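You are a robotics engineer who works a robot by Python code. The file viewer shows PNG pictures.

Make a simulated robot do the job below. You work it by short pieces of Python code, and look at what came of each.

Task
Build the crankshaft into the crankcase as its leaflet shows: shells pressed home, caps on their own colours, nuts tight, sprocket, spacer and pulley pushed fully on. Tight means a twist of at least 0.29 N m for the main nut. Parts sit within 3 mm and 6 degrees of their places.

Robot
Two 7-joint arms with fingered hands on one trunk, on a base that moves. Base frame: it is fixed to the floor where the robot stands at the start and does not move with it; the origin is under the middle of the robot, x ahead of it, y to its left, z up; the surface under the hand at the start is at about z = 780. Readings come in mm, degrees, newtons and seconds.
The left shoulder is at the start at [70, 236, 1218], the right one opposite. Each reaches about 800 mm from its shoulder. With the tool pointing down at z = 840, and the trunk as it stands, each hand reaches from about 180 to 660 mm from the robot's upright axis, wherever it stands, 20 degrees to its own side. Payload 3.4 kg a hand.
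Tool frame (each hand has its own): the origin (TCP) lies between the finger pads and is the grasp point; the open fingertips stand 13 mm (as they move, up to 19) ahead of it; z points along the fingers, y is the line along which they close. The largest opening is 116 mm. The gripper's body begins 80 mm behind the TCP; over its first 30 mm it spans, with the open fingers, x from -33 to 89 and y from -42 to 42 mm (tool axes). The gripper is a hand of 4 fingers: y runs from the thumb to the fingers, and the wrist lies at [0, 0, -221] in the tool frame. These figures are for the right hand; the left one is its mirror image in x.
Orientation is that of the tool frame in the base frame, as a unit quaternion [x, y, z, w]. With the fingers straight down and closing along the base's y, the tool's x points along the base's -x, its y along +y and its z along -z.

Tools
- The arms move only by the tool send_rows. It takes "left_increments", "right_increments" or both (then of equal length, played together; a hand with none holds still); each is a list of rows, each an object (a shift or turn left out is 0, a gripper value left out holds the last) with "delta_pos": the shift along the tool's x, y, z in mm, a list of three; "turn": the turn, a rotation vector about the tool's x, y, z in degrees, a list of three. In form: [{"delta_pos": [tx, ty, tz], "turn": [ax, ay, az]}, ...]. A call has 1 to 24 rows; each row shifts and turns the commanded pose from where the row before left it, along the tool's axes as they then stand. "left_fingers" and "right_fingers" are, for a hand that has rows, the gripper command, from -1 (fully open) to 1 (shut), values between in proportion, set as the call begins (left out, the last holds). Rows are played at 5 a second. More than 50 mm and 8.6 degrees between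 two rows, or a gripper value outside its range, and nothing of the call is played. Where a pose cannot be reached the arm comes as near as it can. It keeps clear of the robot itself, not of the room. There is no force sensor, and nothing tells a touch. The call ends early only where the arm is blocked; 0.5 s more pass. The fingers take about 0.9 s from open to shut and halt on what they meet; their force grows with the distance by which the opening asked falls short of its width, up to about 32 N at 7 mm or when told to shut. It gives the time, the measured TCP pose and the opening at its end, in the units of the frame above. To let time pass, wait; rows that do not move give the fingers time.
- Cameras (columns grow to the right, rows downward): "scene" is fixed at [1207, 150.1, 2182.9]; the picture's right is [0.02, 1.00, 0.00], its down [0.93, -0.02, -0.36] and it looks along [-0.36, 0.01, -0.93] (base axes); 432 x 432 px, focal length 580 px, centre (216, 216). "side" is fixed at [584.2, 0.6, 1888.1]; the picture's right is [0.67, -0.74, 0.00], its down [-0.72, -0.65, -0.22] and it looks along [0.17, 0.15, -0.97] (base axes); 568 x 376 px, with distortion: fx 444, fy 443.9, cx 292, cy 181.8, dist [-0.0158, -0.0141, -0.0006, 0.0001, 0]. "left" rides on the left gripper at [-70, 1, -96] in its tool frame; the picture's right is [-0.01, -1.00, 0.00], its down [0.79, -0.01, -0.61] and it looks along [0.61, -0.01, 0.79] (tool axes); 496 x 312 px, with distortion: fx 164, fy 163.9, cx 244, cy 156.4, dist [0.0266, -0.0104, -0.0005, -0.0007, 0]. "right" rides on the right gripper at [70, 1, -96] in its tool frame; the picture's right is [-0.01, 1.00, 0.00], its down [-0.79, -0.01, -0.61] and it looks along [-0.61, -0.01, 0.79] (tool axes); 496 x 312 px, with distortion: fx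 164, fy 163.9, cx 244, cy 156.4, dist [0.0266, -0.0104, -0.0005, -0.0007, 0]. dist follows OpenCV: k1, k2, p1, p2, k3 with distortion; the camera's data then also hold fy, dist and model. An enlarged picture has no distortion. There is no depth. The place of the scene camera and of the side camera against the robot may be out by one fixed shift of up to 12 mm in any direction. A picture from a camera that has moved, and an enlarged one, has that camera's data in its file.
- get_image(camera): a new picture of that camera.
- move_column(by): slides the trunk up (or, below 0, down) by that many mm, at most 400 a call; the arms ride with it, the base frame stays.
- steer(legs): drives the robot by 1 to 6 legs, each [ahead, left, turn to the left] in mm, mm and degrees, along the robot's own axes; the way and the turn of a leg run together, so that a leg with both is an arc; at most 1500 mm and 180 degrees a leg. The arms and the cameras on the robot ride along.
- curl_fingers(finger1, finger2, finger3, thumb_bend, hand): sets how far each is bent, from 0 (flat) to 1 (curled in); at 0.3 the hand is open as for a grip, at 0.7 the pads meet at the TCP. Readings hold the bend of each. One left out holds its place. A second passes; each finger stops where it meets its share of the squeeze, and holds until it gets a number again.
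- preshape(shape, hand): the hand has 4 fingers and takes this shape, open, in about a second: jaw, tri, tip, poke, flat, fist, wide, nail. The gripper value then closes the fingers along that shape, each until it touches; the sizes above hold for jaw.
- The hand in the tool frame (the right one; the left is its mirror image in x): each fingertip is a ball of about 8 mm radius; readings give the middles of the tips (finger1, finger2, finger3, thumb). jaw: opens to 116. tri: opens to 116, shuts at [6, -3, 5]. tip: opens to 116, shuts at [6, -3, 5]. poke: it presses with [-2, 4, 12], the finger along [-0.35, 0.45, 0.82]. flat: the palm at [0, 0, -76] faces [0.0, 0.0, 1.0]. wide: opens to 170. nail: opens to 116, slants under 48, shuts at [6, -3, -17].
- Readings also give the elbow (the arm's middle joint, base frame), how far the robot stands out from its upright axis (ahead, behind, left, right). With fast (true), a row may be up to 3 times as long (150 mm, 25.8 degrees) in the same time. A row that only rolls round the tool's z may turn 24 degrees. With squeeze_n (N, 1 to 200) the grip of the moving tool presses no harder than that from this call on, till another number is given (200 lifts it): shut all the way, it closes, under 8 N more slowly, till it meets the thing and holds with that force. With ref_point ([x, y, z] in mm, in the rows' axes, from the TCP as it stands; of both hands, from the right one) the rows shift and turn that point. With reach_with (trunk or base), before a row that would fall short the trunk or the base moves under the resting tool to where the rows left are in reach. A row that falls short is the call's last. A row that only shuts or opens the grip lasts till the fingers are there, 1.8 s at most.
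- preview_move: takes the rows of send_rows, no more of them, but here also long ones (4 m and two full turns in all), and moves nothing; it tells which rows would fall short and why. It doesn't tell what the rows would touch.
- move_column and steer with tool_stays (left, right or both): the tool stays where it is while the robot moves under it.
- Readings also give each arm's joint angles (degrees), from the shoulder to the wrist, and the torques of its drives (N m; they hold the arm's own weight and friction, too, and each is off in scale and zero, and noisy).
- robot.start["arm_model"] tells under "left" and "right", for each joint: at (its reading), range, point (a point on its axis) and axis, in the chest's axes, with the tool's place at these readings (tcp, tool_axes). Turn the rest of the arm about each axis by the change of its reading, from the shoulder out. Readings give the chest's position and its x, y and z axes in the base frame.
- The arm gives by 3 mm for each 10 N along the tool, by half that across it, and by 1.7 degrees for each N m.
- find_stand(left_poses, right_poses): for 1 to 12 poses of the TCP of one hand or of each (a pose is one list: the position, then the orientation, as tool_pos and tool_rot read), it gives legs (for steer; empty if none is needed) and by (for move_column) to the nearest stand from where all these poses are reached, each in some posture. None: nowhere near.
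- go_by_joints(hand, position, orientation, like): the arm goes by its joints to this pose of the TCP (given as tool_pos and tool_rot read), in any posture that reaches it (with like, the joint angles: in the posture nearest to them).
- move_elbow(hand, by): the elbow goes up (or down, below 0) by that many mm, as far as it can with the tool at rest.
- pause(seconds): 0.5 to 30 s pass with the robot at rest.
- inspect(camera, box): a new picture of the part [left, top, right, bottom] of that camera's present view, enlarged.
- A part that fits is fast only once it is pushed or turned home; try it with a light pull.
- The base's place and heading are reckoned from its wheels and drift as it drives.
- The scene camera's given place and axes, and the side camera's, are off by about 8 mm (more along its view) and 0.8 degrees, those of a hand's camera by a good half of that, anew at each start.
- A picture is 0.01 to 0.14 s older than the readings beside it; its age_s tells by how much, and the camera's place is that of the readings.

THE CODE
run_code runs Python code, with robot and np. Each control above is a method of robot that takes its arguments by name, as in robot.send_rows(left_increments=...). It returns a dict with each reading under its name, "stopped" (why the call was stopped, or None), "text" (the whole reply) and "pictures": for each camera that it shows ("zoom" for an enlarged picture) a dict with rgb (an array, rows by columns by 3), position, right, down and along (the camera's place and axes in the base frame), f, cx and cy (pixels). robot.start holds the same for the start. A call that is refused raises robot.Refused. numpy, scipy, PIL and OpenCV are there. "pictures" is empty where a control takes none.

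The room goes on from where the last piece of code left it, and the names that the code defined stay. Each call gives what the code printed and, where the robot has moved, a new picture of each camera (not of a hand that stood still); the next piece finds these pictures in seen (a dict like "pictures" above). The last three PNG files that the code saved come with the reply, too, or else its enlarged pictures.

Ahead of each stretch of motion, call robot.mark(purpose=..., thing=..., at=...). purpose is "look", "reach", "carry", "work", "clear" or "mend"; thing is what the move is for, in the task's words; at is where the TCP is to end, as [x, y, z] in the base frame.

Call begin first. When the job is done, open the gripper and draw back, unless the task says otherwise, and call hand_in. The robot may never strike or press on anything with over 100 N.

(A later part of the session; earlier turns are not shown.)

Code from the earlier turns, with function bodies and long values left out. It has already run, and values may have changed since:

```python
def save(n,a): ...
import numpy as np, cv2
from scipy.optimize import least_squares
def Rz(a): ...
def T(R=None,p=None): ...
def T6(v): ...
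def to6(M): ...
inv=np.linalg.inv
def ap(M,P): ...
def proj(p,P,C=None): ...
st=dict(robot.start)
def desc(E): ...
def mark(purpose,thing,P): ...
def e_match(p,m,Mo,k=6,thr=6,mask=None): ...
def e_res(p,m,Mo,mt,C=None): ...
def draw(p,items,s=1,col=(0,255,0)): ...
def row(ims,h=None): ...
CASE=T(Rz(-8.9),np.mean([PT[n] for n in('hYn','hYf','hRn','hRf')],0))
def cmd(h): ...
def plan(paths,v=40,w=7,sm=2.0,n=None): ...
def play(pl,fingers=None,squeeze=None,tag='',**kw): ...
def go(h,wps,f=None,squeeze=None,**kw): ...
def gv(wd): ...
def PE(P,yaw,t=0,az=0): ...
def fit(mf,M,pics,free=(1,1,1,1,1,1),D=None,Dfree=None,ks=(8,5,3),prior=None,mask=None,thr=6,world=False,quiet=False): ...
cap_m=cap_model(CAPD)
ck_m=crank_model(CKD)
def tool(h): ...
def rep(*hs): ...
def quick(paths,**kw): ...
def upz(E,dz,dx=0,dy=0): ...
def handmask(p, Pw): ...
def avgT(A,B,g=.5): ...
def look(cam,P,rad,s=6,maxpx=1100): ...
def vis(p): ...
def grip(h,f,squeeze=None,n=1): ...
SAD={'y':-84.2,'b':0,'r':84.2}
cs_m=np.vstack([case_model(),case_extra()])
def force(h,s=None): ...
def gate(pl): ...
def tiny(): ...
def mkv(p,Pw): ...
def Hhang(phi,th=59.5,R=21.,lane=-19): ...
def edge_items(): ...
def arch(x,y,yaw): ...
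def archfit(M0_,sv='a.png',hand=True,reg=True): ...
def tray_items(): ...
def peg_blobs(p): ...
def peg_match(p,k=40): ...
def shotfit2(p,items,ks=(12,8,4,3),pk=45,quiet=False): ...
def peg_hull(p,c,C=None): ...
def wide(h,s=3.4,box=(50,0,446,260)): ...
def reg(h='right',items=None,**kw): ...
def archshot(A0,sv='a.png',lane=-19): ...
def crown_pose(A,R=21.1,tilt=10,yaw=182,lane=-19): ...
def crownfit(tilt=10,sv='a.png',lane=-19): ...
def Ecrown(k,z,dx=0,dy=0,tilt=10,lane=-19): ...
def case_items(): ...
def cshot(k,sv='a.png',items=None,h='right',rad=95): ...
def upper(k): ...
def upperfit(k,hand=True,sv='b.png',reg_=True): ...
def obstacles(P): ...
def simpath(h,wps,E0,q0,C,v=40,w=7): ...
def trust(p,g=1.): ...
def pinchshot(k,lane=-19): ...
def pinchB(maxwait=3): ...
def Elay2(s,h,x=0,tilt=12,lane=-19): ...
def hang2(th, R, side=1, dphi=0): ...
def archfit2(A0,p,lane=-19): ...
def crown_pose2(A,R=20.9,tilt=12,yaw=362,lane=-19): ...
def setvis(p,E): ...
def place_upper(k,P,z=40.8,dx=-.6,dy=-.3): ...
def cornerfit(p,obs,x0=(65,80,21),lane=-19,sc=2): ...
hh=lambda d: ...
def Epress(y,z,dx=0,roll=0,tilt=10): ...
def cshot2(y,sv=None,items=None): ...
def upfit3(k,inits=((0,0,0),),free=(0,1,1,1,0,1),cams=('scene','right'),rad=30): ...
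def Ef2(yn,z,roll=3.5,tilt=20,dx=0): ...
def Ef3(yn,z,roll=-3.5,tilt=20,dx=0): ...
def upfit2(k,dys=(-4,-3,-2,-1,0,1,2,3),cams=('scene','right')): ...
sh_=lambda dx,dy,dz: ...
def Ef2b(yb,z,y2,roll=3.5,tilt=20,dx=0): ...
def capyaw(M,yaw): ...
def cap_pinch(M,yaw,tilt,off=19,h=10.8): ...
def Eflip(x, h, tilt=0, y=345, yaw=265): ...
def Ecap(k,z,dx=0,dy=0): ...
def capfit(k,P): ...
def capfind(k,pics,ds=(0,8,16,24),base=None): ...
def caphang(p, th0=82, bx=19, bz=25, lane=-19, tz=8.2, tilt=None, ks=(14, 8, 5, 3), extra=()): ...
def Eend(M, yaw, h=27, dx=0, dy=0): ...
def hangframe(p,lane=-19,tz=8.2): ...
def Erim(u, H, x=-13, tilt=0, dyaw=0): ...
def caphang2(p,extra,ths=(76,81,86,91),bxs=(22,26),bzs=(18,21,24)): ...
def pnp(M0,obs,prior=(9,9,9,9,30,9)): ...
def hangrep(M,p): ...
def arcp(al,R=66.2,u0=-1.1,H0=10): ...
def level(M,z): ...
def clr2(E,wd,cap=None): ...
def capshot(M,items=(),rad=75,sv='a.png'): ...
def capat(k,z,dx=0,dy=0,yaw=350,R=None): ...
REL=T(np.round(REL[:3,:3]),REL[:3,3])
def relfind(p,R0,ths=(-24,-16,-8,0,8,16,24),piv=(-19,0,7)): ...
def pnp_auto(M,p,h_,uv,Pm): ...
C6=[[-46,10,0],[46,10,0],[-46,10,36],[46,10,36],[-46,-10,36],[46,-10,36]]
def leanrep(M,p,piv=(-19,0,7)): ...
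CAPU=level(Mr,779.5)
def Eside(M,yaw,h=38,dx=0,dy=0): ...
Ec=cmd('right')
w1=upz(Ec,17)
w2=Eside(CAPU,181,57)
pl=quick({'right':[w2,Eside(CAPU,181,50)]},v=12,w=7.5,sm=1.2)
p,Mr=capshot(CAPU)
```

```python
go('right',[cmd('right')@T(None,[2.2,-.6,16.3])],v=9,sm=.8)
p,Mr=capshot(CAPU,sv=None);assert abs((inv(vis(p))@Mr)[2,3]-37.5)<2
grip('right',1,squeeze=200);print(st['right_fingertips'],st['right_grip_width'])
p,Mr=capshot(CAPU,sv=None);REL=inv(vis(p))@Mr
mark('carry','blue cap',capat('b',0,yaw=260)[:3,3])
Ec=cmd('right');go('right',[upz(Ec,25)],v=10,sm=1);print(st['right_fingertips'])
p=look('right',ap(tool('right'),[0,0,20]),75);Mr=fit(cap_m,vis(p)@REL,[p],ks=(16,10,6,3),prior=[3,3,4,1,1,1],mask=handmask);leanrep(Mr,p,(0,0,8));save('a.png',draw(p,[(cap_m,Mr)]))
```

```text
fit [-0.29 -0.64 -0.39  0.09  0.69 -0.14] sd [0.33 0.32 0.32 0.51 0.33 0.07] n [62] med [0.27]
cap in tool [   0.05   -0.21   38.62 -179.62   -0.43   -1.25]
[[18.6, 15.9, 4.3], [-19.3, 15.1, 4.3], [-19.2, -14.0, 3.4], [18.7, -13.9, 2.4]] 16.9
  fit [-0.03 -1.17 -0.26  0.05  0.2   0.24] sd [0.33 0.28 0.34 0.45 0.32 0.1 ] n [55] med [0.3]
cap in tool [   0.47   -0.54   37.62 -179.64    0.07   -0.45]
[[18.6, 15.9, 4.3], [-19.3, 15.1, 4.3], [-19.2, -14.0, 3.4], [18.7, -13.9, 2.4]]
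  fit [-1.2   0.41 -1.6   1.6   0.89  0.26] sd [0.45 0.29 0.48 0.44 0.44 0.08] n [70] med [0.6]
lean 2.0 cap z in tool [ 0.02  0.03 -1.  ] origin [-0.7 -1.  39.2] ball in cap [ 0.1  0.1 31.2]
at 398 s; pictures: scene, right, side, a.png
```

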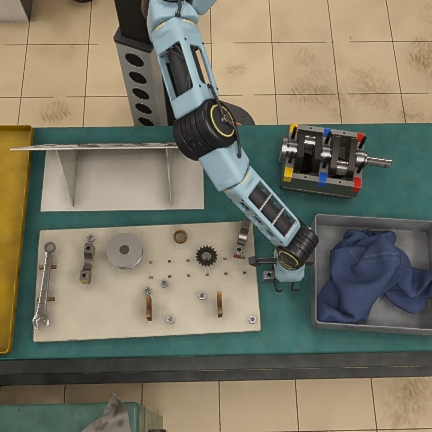

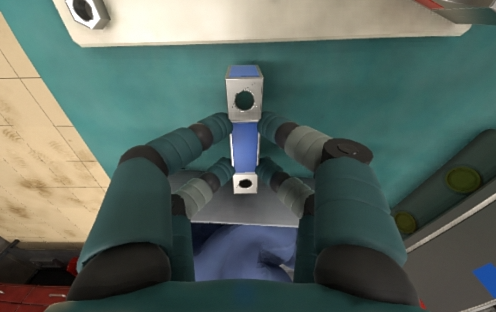

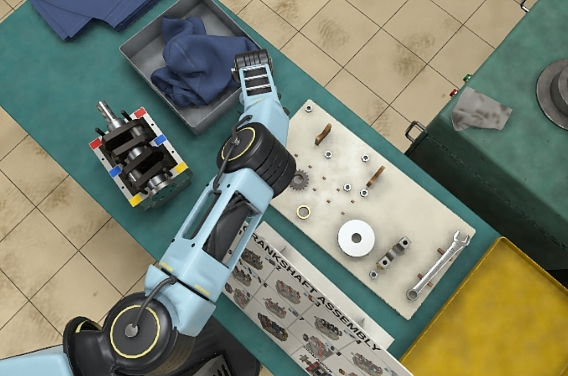

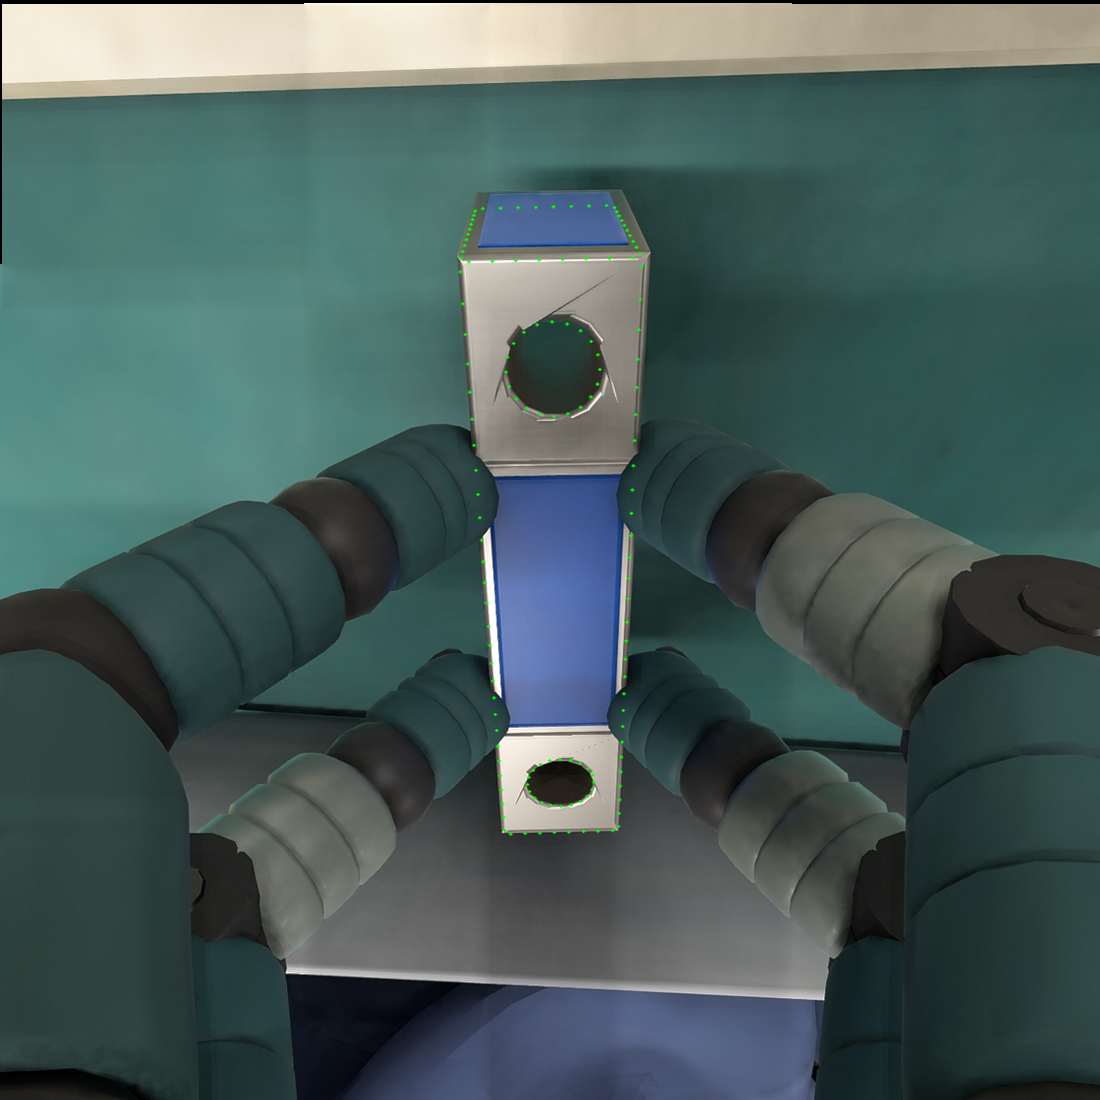

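```python
Mr=pnp_auto(Mr,p,1100,[(476,193),(622,190),(458,257),(650,254),(501,832),(619,829)],[[46,-10,0],[46,10,0],[46,-10,36],[46,10,36],[-46,-10,36],[-46,10,36]]);leanrep(Mr,p,(0,0,3.5))
Mr=fit(cap_m,Mr,[p],ks=(5,3),prior=[1,1,1,1,1,1],mask=handmask);leanrep(Mr,p,(0,0,3.5))
print(ap(inv(Mr)@vis(p),np.array(st['right_fingertips'])).round(1), Mr[:3,3], force('right').round(1))
p2=look('scene',Mr[:3,3],80)
save('a.png',row([draw(q,[(cap_m,Mr)]) for q in(p,p2)],900))
```

```text
res 1.1
lean 1.5 cap z in tool [-0.01  0.03 -1.  ] origin [ 1.8 -0.5 36.8] ball in cap [-1.3  0.3 33.3]
  fit [-0.97 -0.18 -0.74 -0.21  0.53 -0.01] sd [0.35 0.35 0.36 0.56 0.32 0.09] n [61] med [0.46]
lean 1.0 cap z in tool [-0.01  0.02 -1.  ] origin [ 0.9 -0.3 37.5] ball in cap [-0.7  0.4 34. ]
[[ 17.9 -15.5  33.5]
 [-20.  -14.7  33.7]
 [-19.9  14.4  33.9]
 [ 18.   14.3  34.7]] [832.41 347.64 803.41] [ 0.9  0.3 -4.1  0.1 -0.1  0. ]
at 398 s; pictures: a.png
```

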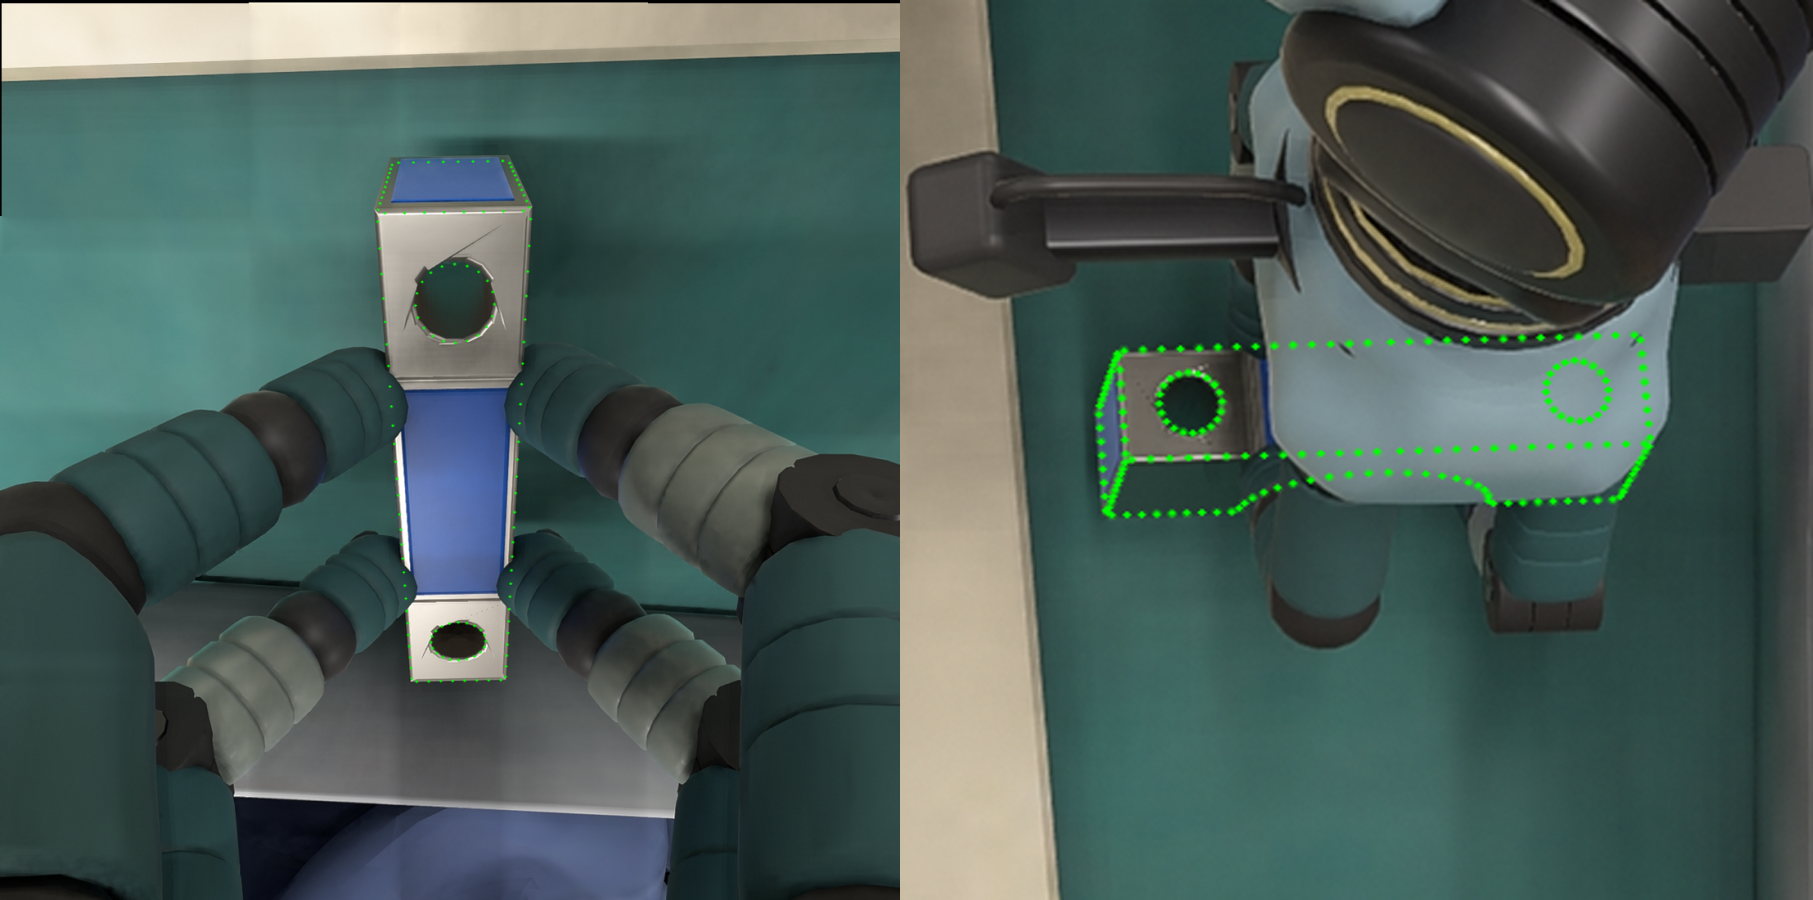

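```python
REL=inv(vis(p))@Mr;Ec=cmd('right')
E1=capat('b',59,yaw=260);print(desc(E1))
wp=[upz(Ec,85,-10,0),PE([700,385,1015],220),upz(E1,16,14,-5),E1]
pl=quick({'right':wp},v=30,w=6,sm=2.2);assert gate(pl)
play(pl);rep('right');print(st['right_fingertips'])
def capreg(k,sv='a.png',extra=()):
    p=look('right',ap(CASE,[[-80,SAD[k]-95,0],[80,SAD[k]-95,0],[-80,SAD[k]+95,0],[80,SAD[k]+95,0],[-50,SAD[k],100]]),12,5,1500)
    it=[(cs_m,CASE),(ck_m,CASE@T(None,[0,-.7,-.6]))]+[(cap_m,CASE@T(None,[0,SAD[j],0])) for j in CAPS_ON]
    Mc=fit(cap_m,vis(p)@REL,[p],ks=(6,4,3),prior=[1,1,1,1,1,1],mask=handmask,quiet=True);R=inv(vis(p))@Mc
    hull=cv2.convexHull(proj(p,ap(Mc,np.array([[a,b,c] for a in(-47,47) for b in(-11,11) for c in(-.5,37)],float))).astype(np.float32))
    m=np.zeros(p['rgb'].shape[:2],np.uint8);cv2.fillConvexPoly(m,hull.astype(np.int32),1);handmask(p,ap(CASE,[[0,0,0]]));h0=p['_hm'].copy();p['_hm']=h0|m
    shotfit2(p,it,pk=0);p['_hm']=h0;Mc=vis(p)@R
    S=inv(CASE@T(None,[0,SAD[k],0]))@Mc
    if S[0,0]<0: S=S@T(Rz(180))
    print('cap in tool',R[:3,3].round(2),'cap vs seat',to6(S),'lag',to6(inv(cmd('right'))@vis(p)))
    if sv: save(sv,draw(p,it+[(cap_m,Mc)]))
    return p,R,S
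CAPS_ON=[]
p,R,S=capreg('b')
```

```text
[545.57 462.78 996.61] yaw 260.1 tilt 1.3 az -115
right 19 rows; min leaf 193 max err 0.0 end [ 106   49 -123  103  -83   69   37] [ 654.  204. 1330.] margin [ 57  72  17  40  78  41 110]
right [544.23 466.43 999.27] yaw 259.9 tilt 1.5 az -104 w 17.2 q [ 101   51 -116  102  -86   72   38] elbow [ 657.  202. 1317.] leaf 263 lag [-1.97 -3.31 -2.72 -0.25  0.22  0.24] t 402.6 cz 1292.6
[[18.6, 15.9, 4.3], [-19.3, 15.1, 4.3], [-19.2, -14.0, 3.4], [18.7, -13.9, 2.4]]
shot [ 0.06 -1.01  0.02  0.04 -0.03  0.01] 305 0.24 pegs [] []
cap in tool [ 1.97 -0.59 36.53] cap vs seat [-0.67  4.52 62.61  0.18 -1.18 -0.43] lag [-1.91 -4.33 -2.69 -0.21  0.18  0.24]
at 403 s; pictures: scene, right, side, a.png
```

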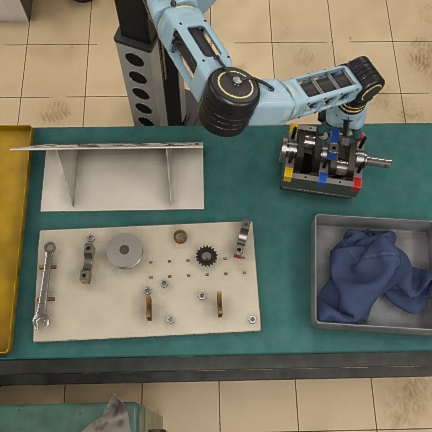

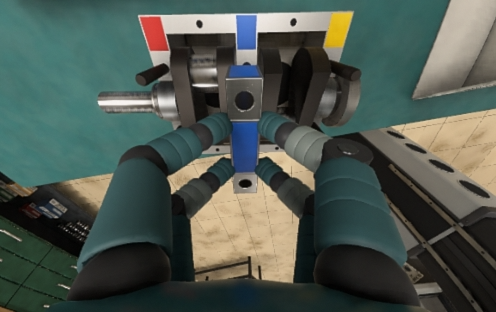

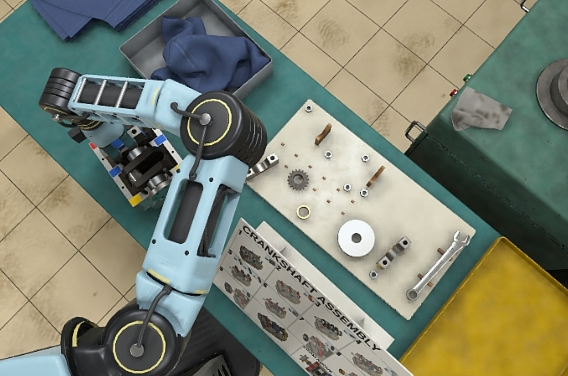

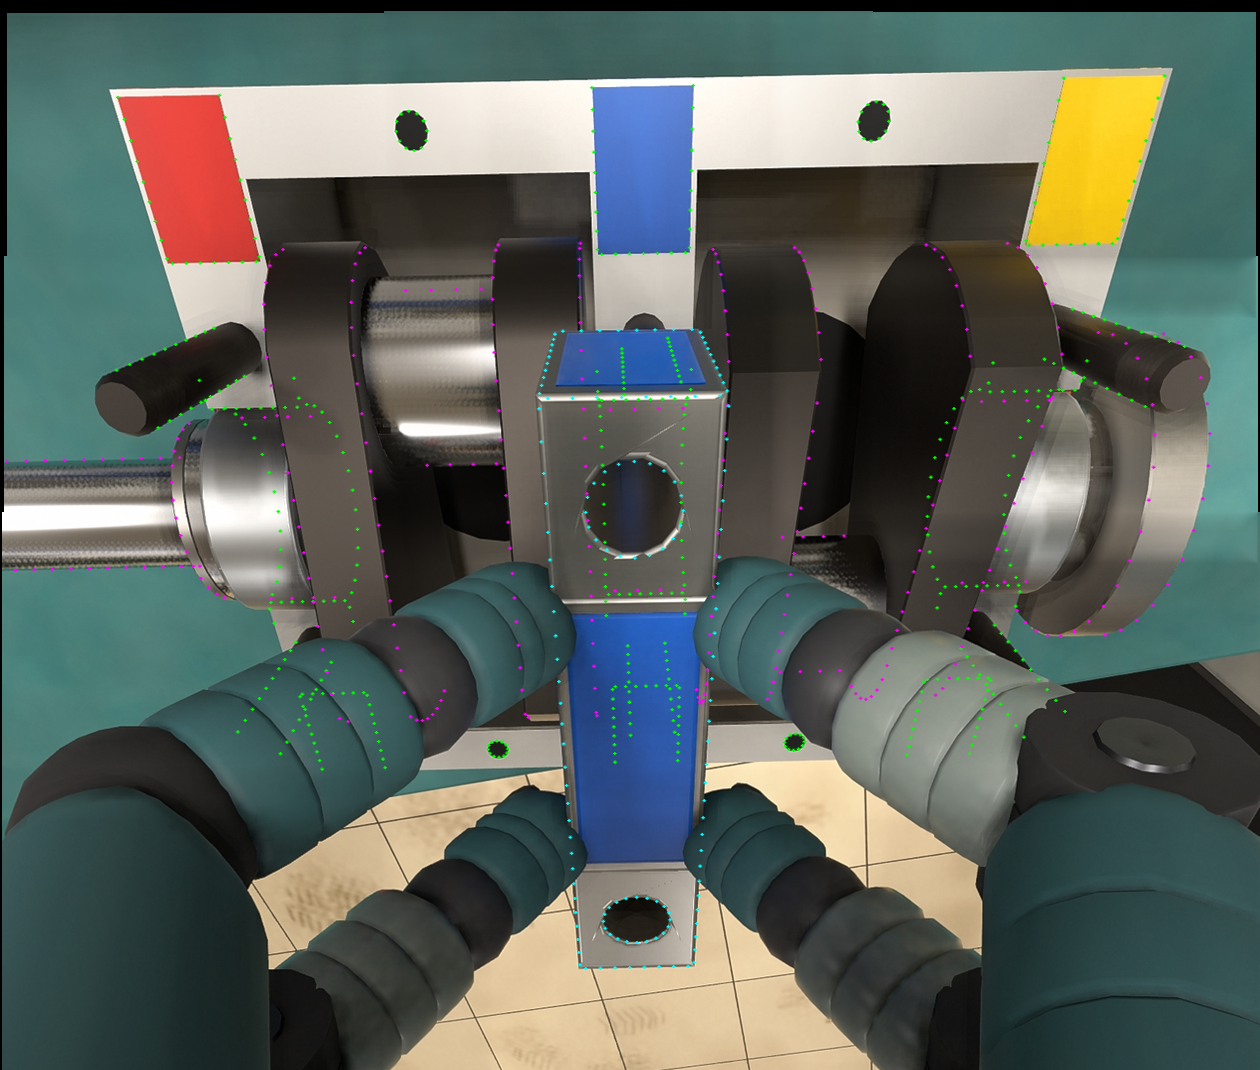

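```python
Mc=vis(p)@R
ps=look('scene',ap(CASE,[[-75,-94,0],[75,-94,0],[-75,94,0],[75,94,0],[-46,0,100],[46,0,100]]),8,6,1300);pd=look('side',ap(CASE,[[-75,-94,0],[75,-94,0],[-75,94,0],[75,94,0],[-46,0,100],[46,0,100]]),8,6,1300)
save('a.png',draw(ps,[(cs_m,CASE),(cap_m,Mc)]));save('b.png',draw(pd,[(cs_m,CASE),(cap_m,Mc)]))
```

```text
at 403 s; pictures: a.png, b.png
```

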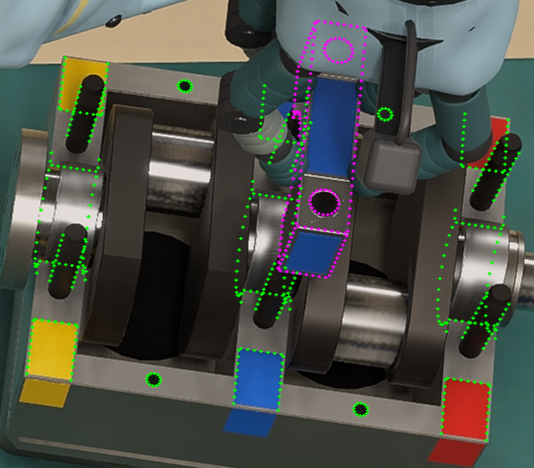

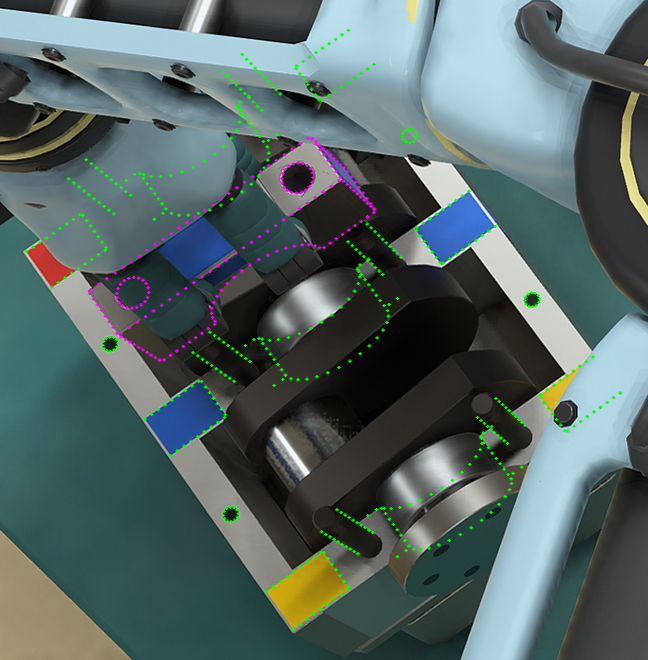

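```python
def joint(m,Mc,p,show=True,ks=(4,3),prior=(1.5,1.5,1.5,1,1,1),wts=(1,1.6,1.6),cams=('scene','side'),pts=None):
    pts=ap(CASE,[[-75,-94,0],[75,-94,0],[-75,94,0],[75,94,0],[-46,0,100],[46,0,100],[0,84,100],[0,-84,100]]) if pts is None else pts
    V=[(p,np.eye(4),wts[0])] if p is not None else []
    for c,w_ in zip(cams,wts[1:]):
        q=look(c,pts,8,6,1300);Cq=fit(cs_m,CASE,[q],(1,1,0,0,0,1),ks=(5,3,2),mask=handmask,quiet=True);V.append((q,Cq@inv(CASE),w_))
    x=np.zeros(6)
    for k in ks:
        mt=[e_match(q,m,G@Mc@T6(x),k if q is p else k*.7,6,handmask) for q,G,w_ in V]
        s=least_squares(lambda y:np.concatenate([e_res(q,m,G@Mc@T6(y),t)*w_ for (q,G,w_),t in zip(V,mt)]+[y/np.array(prior)]),x,loss='cauchy',f_scale=1.2);x=s.x
    print('joint',x.round(2),[len(t[0]) for t in mt],'case shifts',[to6(inv(CASE)@G@CASE)[[0,1,5]].round(2).tolist() for q,G,w_ in V if q is not p])
    M=Mc@T6(x)
    if show: save('b.png',row([draw(q,[(m,G@M)],2) for q,G,w_ in V if q is not p],900))
    return M
def vsseat(M,k):
    S=inv(CASE@T(None,[0,SAD[k],0]))@M
    return S@T(Rz(180)) if S[0,0]<0 else S
Mj=joint(cap_m,Mc,p);print(to6(vsseat(Mj,'b')),(inv(vis(p))@Mj)[:3,3])
Mf=joint(cap_m,Mc,None,False);print(to6(vsseat(Mf,'b')))
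```

```text
joint [-0.1   0.04 -0.19 -0.07  0.3  -0.  ] [111, 86, 104] case shifts [[0.01, 0.0, -0.01], [-0.01, -0.01, -0.0]]
[-0.76  4.56 62.41  0.11 -0.87 -0.44] [ 1.88 -0.64 36.72]
joint [-0.25  0.17 -0.98 -0.28  0.43  0.06] [87, 102] case shifts [[0.01, 0.0, -0.01], [-0.01, -0.0, -0.0]]
[-0.89  4.69 61.62 -0.1  -0.74 -0.38]
at 403 s; pictures: b.png
```

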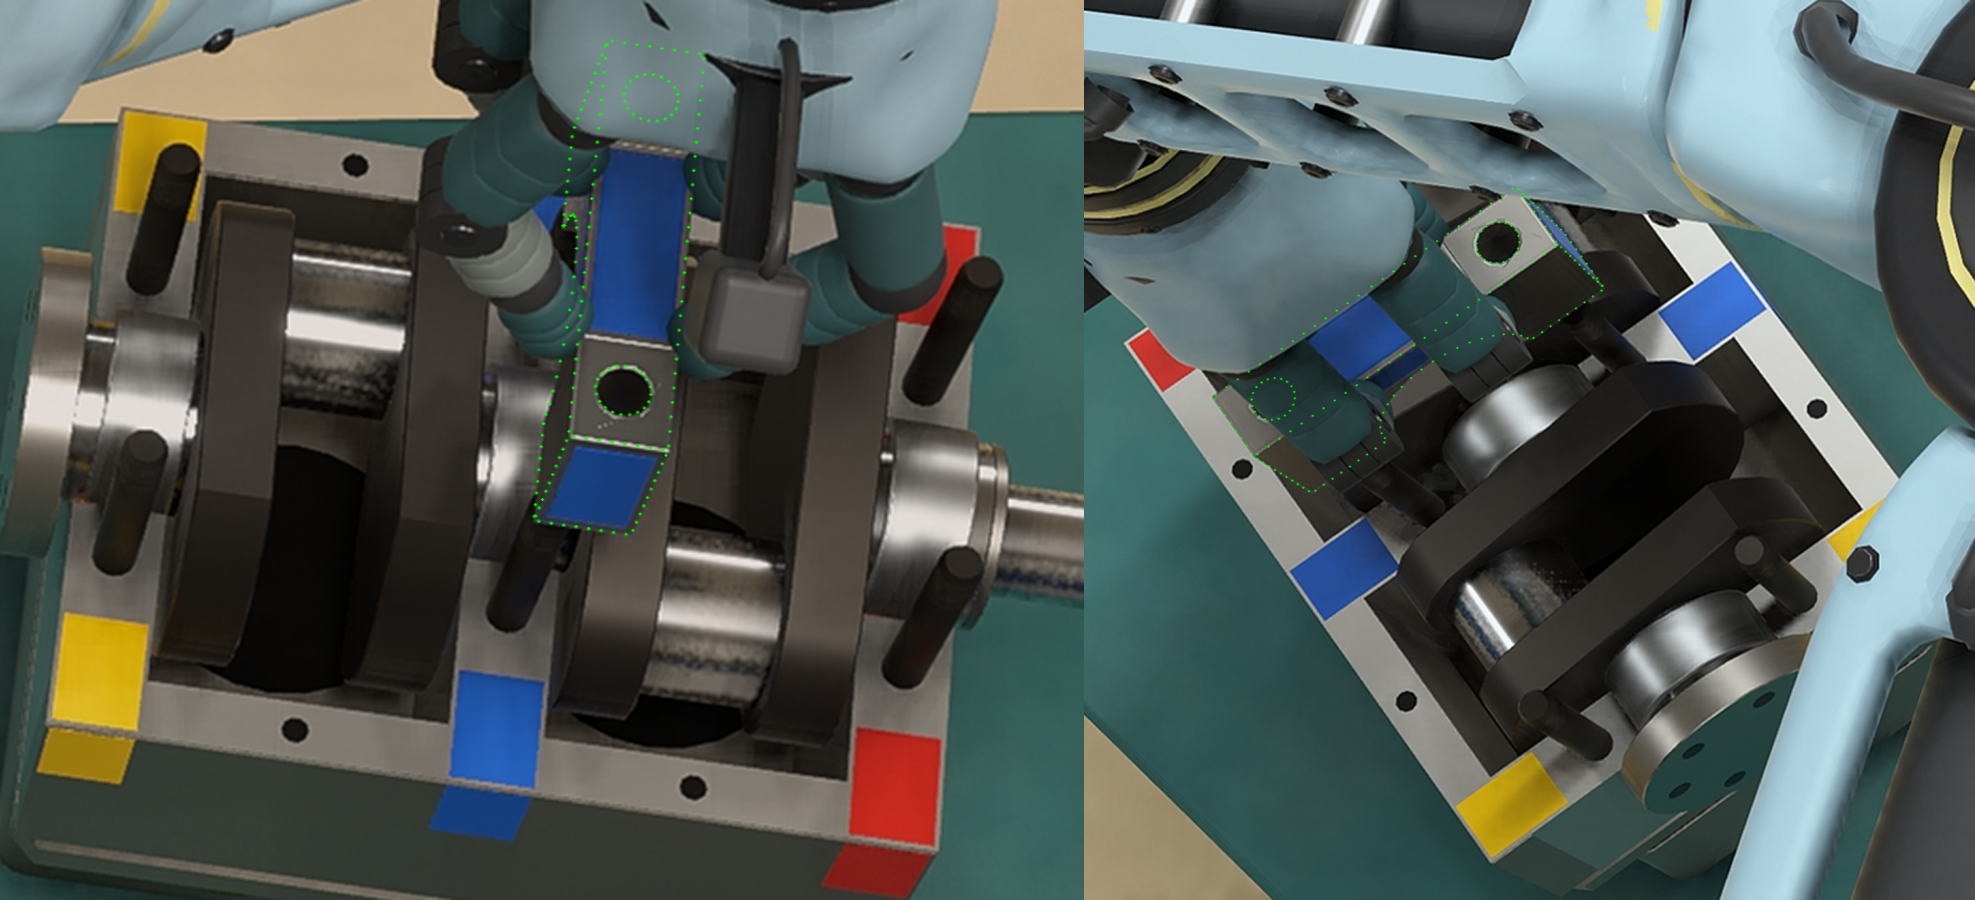

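```python
def capmove(k,S,z,g=.9,v=6,dx=0,dy=0):
    Se=CASE@T(None,[0,SAD[k],0]);s=to6(S);tg=T6(np.r_[s[:2]*(1-g)+[dx,dy],z,s[3:]*(1-g)])
    return go('right',[Se@tg@inv(S)@inv(Se)@cmd('right')],v=v,sm=.8)
def capmeas(k,show=False):
    p,R,S=capreg(k,sv='a.png' if show else None);Mj=joint(cap_m,vis(p)@R,p,show);S=vsseat(Mj,k);print('=> cap vs seat',to6(S),'in tool',(inv(vis(p))@Mj)[:3,3].round(1),'F',force('right')[:3].round(1));return S
S=T6((to6(vsseat(Mj,'b'))+to6(vsseat(Mf,'b')))/2)
capmove('b',S,54,.85);S=capmeas('b');tiny()
```

```text
shot [-0.6   0.19 -0.42  0.05 -0.05 -0.01] 301 0.24 pegs [] []
cap in tool [ 2.01 -0.67 36.48] cap vs seat [-0.13 -0.23 53.45  0.58 -0.39  0.01] lag [-2.15 -3.23 -1.49  0.14  0.27  0.1 ]
joint [-0.08 -0.02 -0.24 -0.19  0.29  0.15] [117, 96, 96] case shifts [[0.0, 0.0, -0.02], [-0.0, -0.0, -0.0]]
=> cap vs seat [-0.21 -0.24 53.21  0.4  -0.1   0.16] in tool [ 1.9 -0.7 36.7] F [-0.1  1.3 -2.1]
at 404 s; pictures: scene, right, side, z.png
```

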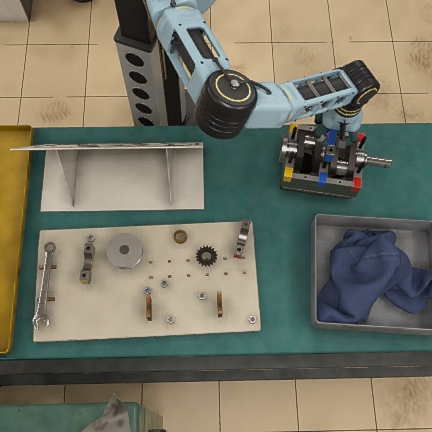

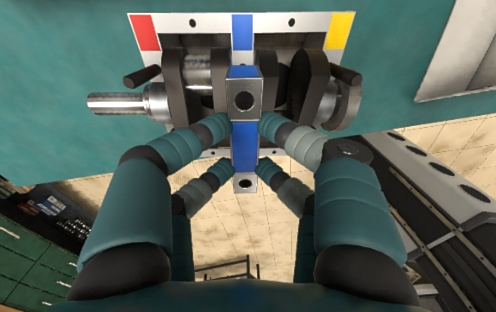

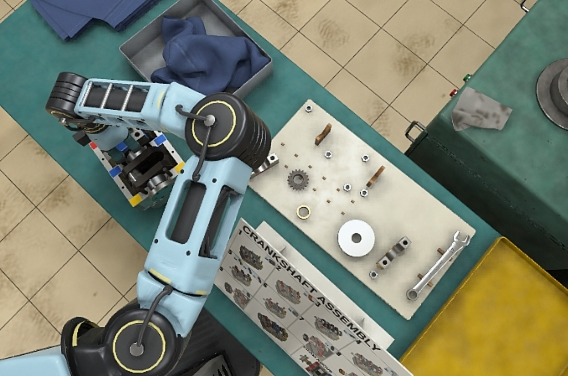

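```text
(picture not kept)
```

```python
REL=T(REL[:3,:3],[1.9,-.7,36.7])
capmove('b',S,44,.7,v=4);S=capmeas('b',True)
```

```text
shot [ 0.11 -1.14 -0.64  0.06 -0.08  0.02] 289 0.27 pegs [] []
cap in tool [ 2.06 -0.6  36.54] cap vs seat [-0.09 -0.65 44.93 -0.21  0.39  0.21] lag [-2.14 -2.8  -2.24 -0.04 -0.02 -0.03]
joint [-0.23  0.02 -0.34  0.13  0.12 -0.05] [108, 85, 86] case shifts [[0.02, -0.01, -0.01], [0.01, 0.0, -0.01]]
=> cap vs seat [-0.32 -0.63 44.6  -0.08  0.51  0.16] in tool [ 1.8 -0.6 36.9] F [-0.6 -0.7 -2.4]
at 405 s; pictures: scene, right, side, a.png, b.png
```

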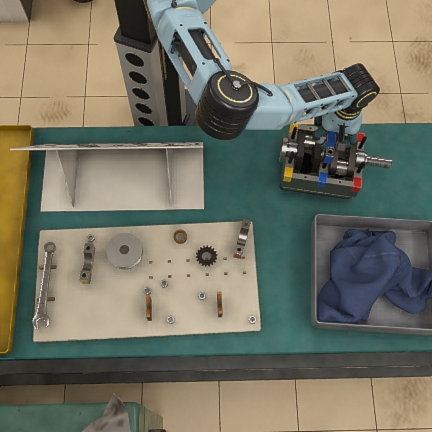

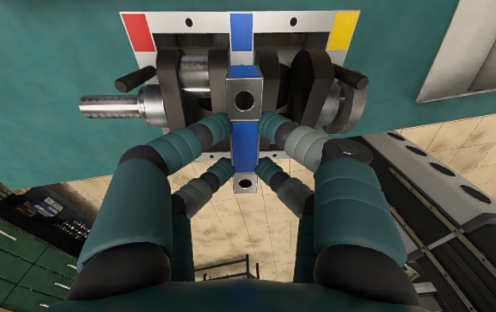

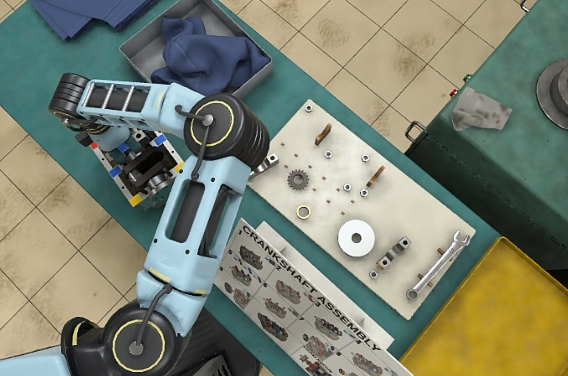

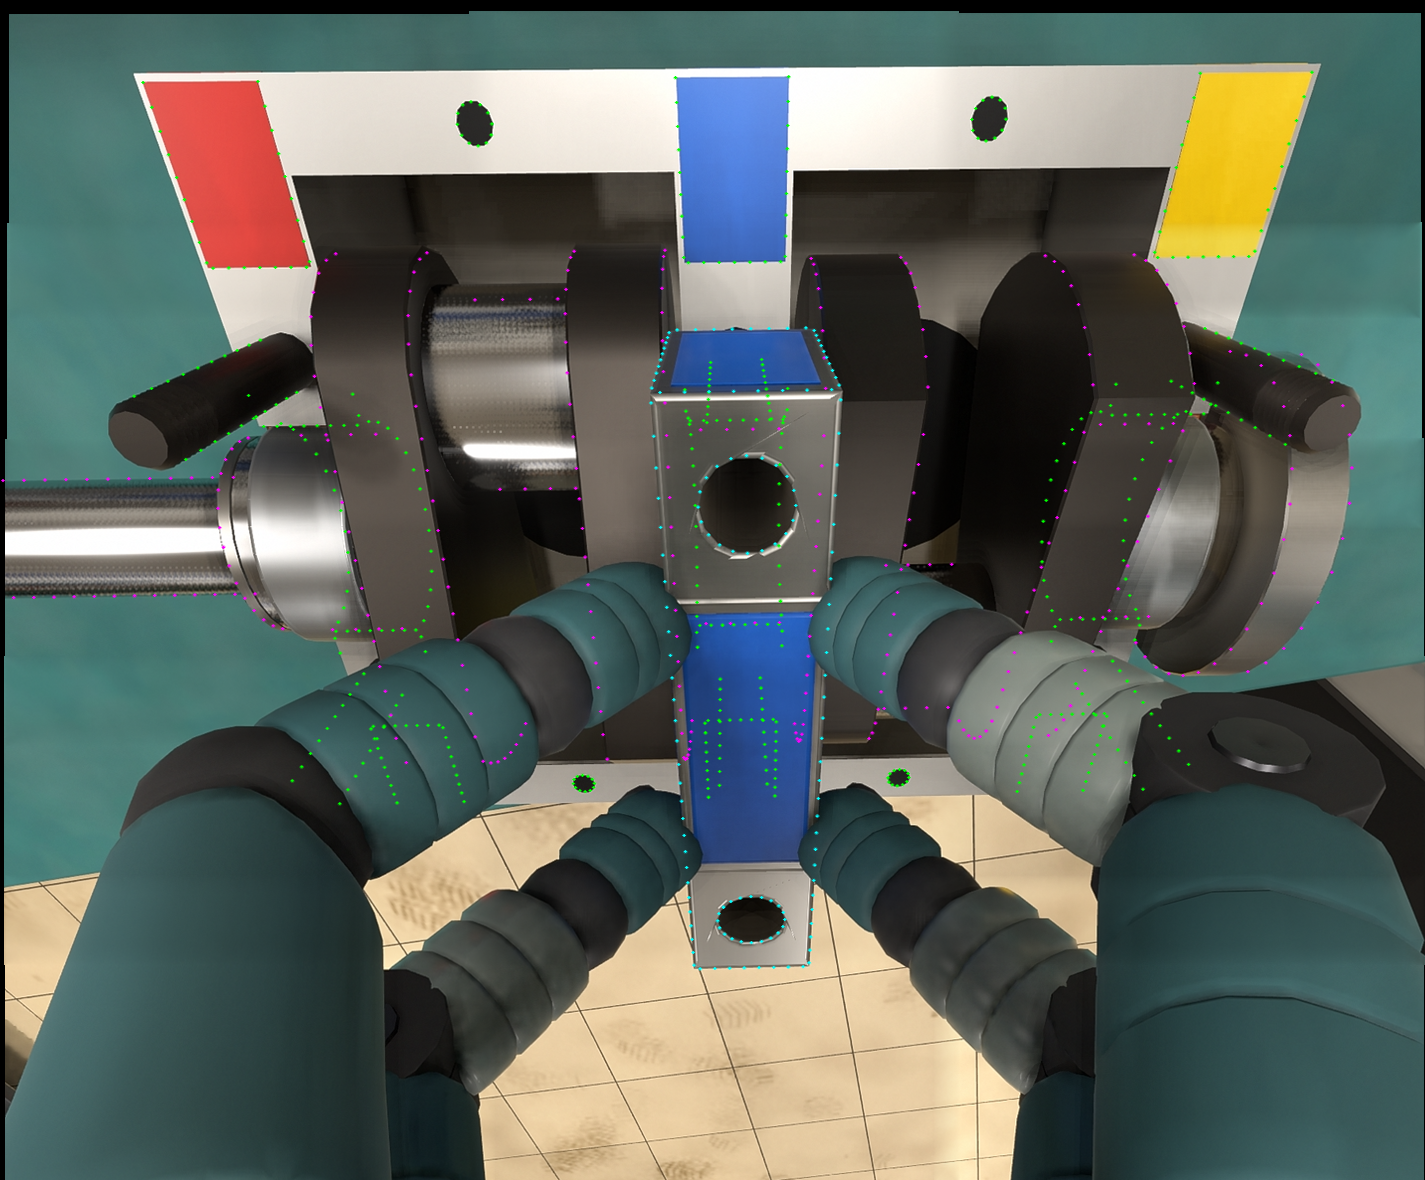

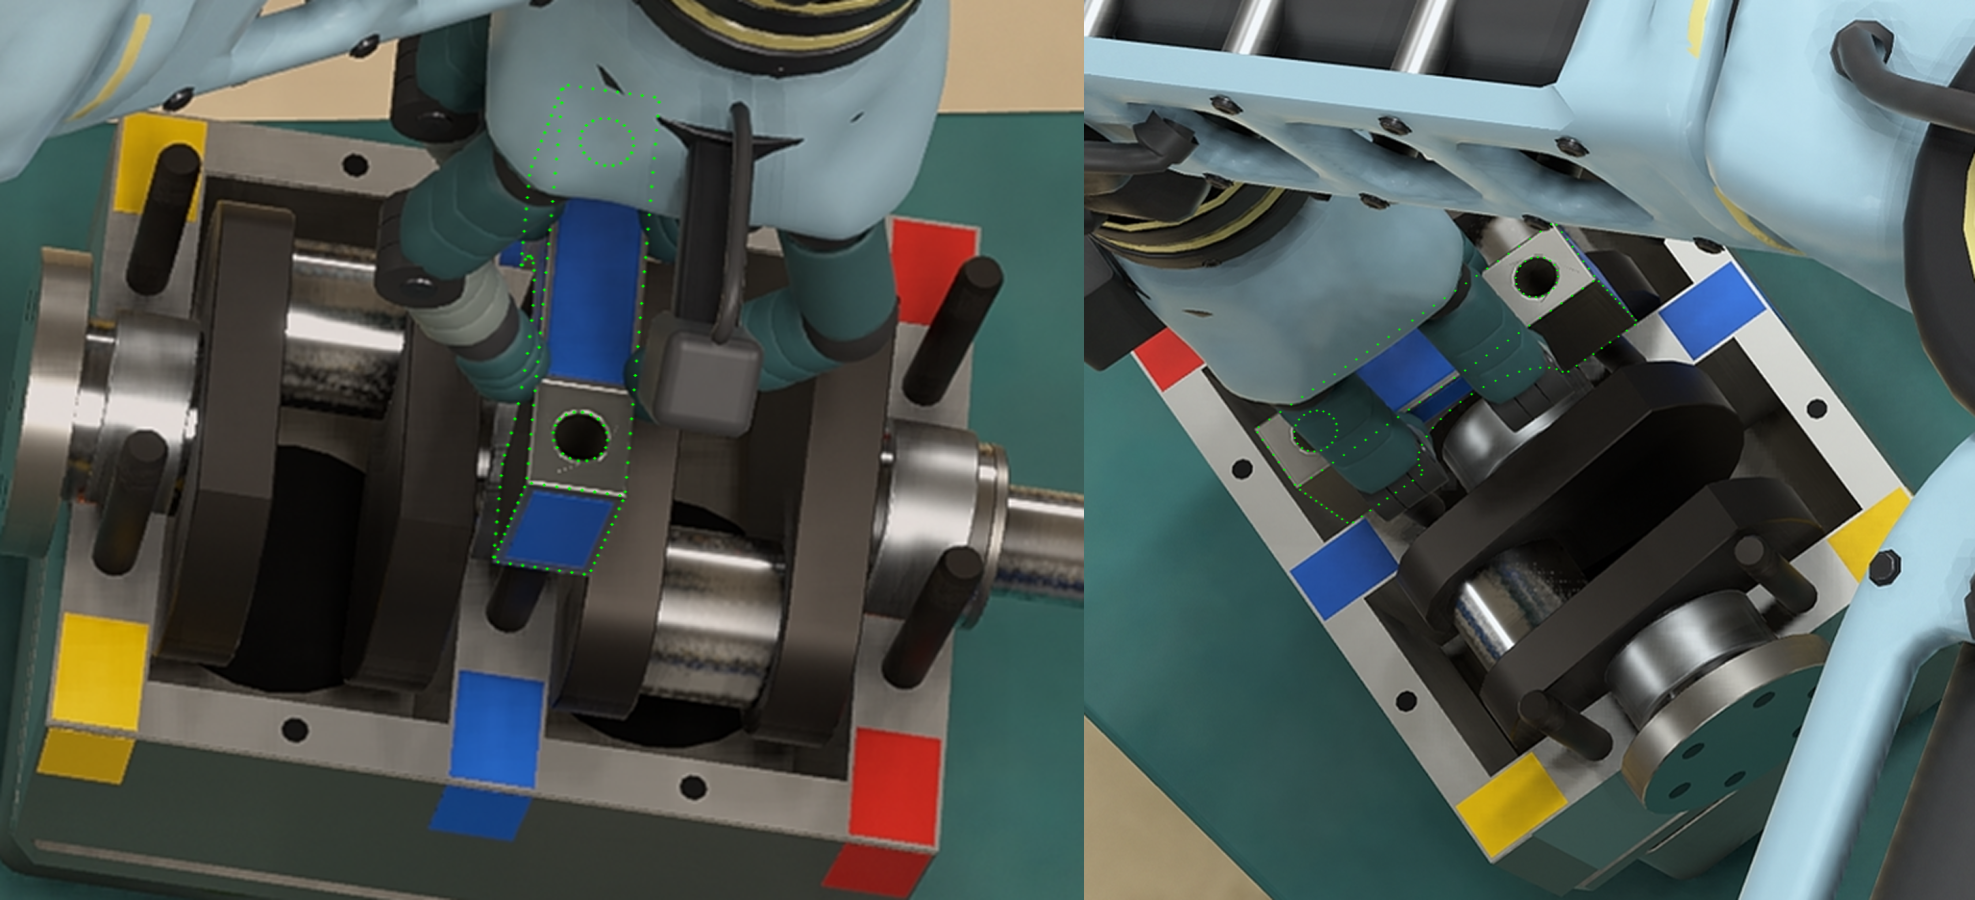

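```python
capmove('b',S,24,.7,v=7);S=capmeas('b')
assert abs(S[2,3]-24)<2.5
capmove('b',S,10.5,.7,v=5);S=capmeas('b',True)
```

```text
shot [-0.36  0.07 -0.48 -0.02 -0.17 -0.02] 265 0.36 pegs [] []
cap in tool [ 1.91 -0.58 36.65] cap vs seat [ 0.28  0.35 23.84 -0.22 -0.04  0.02] lag [-1.85 -3.48 -1.87 -0.18 -0.   -0.12]
joint [-0.09  0.03 -0.24  0.08  0.01  0.04] [113, 84, 99] case shifts [[-0.0, 0.0, -0.02], [-0.01, -0.01, -0.0]]
=> cap vs seat [ 0.19  0.38 23.6  -0.14 -0.03  0.06] in tool [ 1.8 -0.6 36.9] F [-1.  -1.7 -1.3]
shot [-1.   -0.38 -0.48 -0.01 -0.13 -0.  ] 271 0.31 pegs [] []
cap in tool [ 2.  -0.5 36.5] cap vs seat [-0.49 -0.27 11.93 -0.03 -0.14  0.15] lag [-2.59 -2.99 -2.89  0.12  0.   -0.12]
joint [-0.17  0.07 -0.35  0.25  0.26 -0.07] [111, 85, 102] case shifts [[-0.01, 0.0, -0.02], [-0.02, 0.01, -0.0]]
=> cap vs seat [-0.66 -0.19 11.58  0.22  0.12  0.08] in tool [ 1.8 -0.6 36.8] F [-3.2 -1.4 -1.5]
at 408 s; pictures: scene, right, side, a.png, b.png
```

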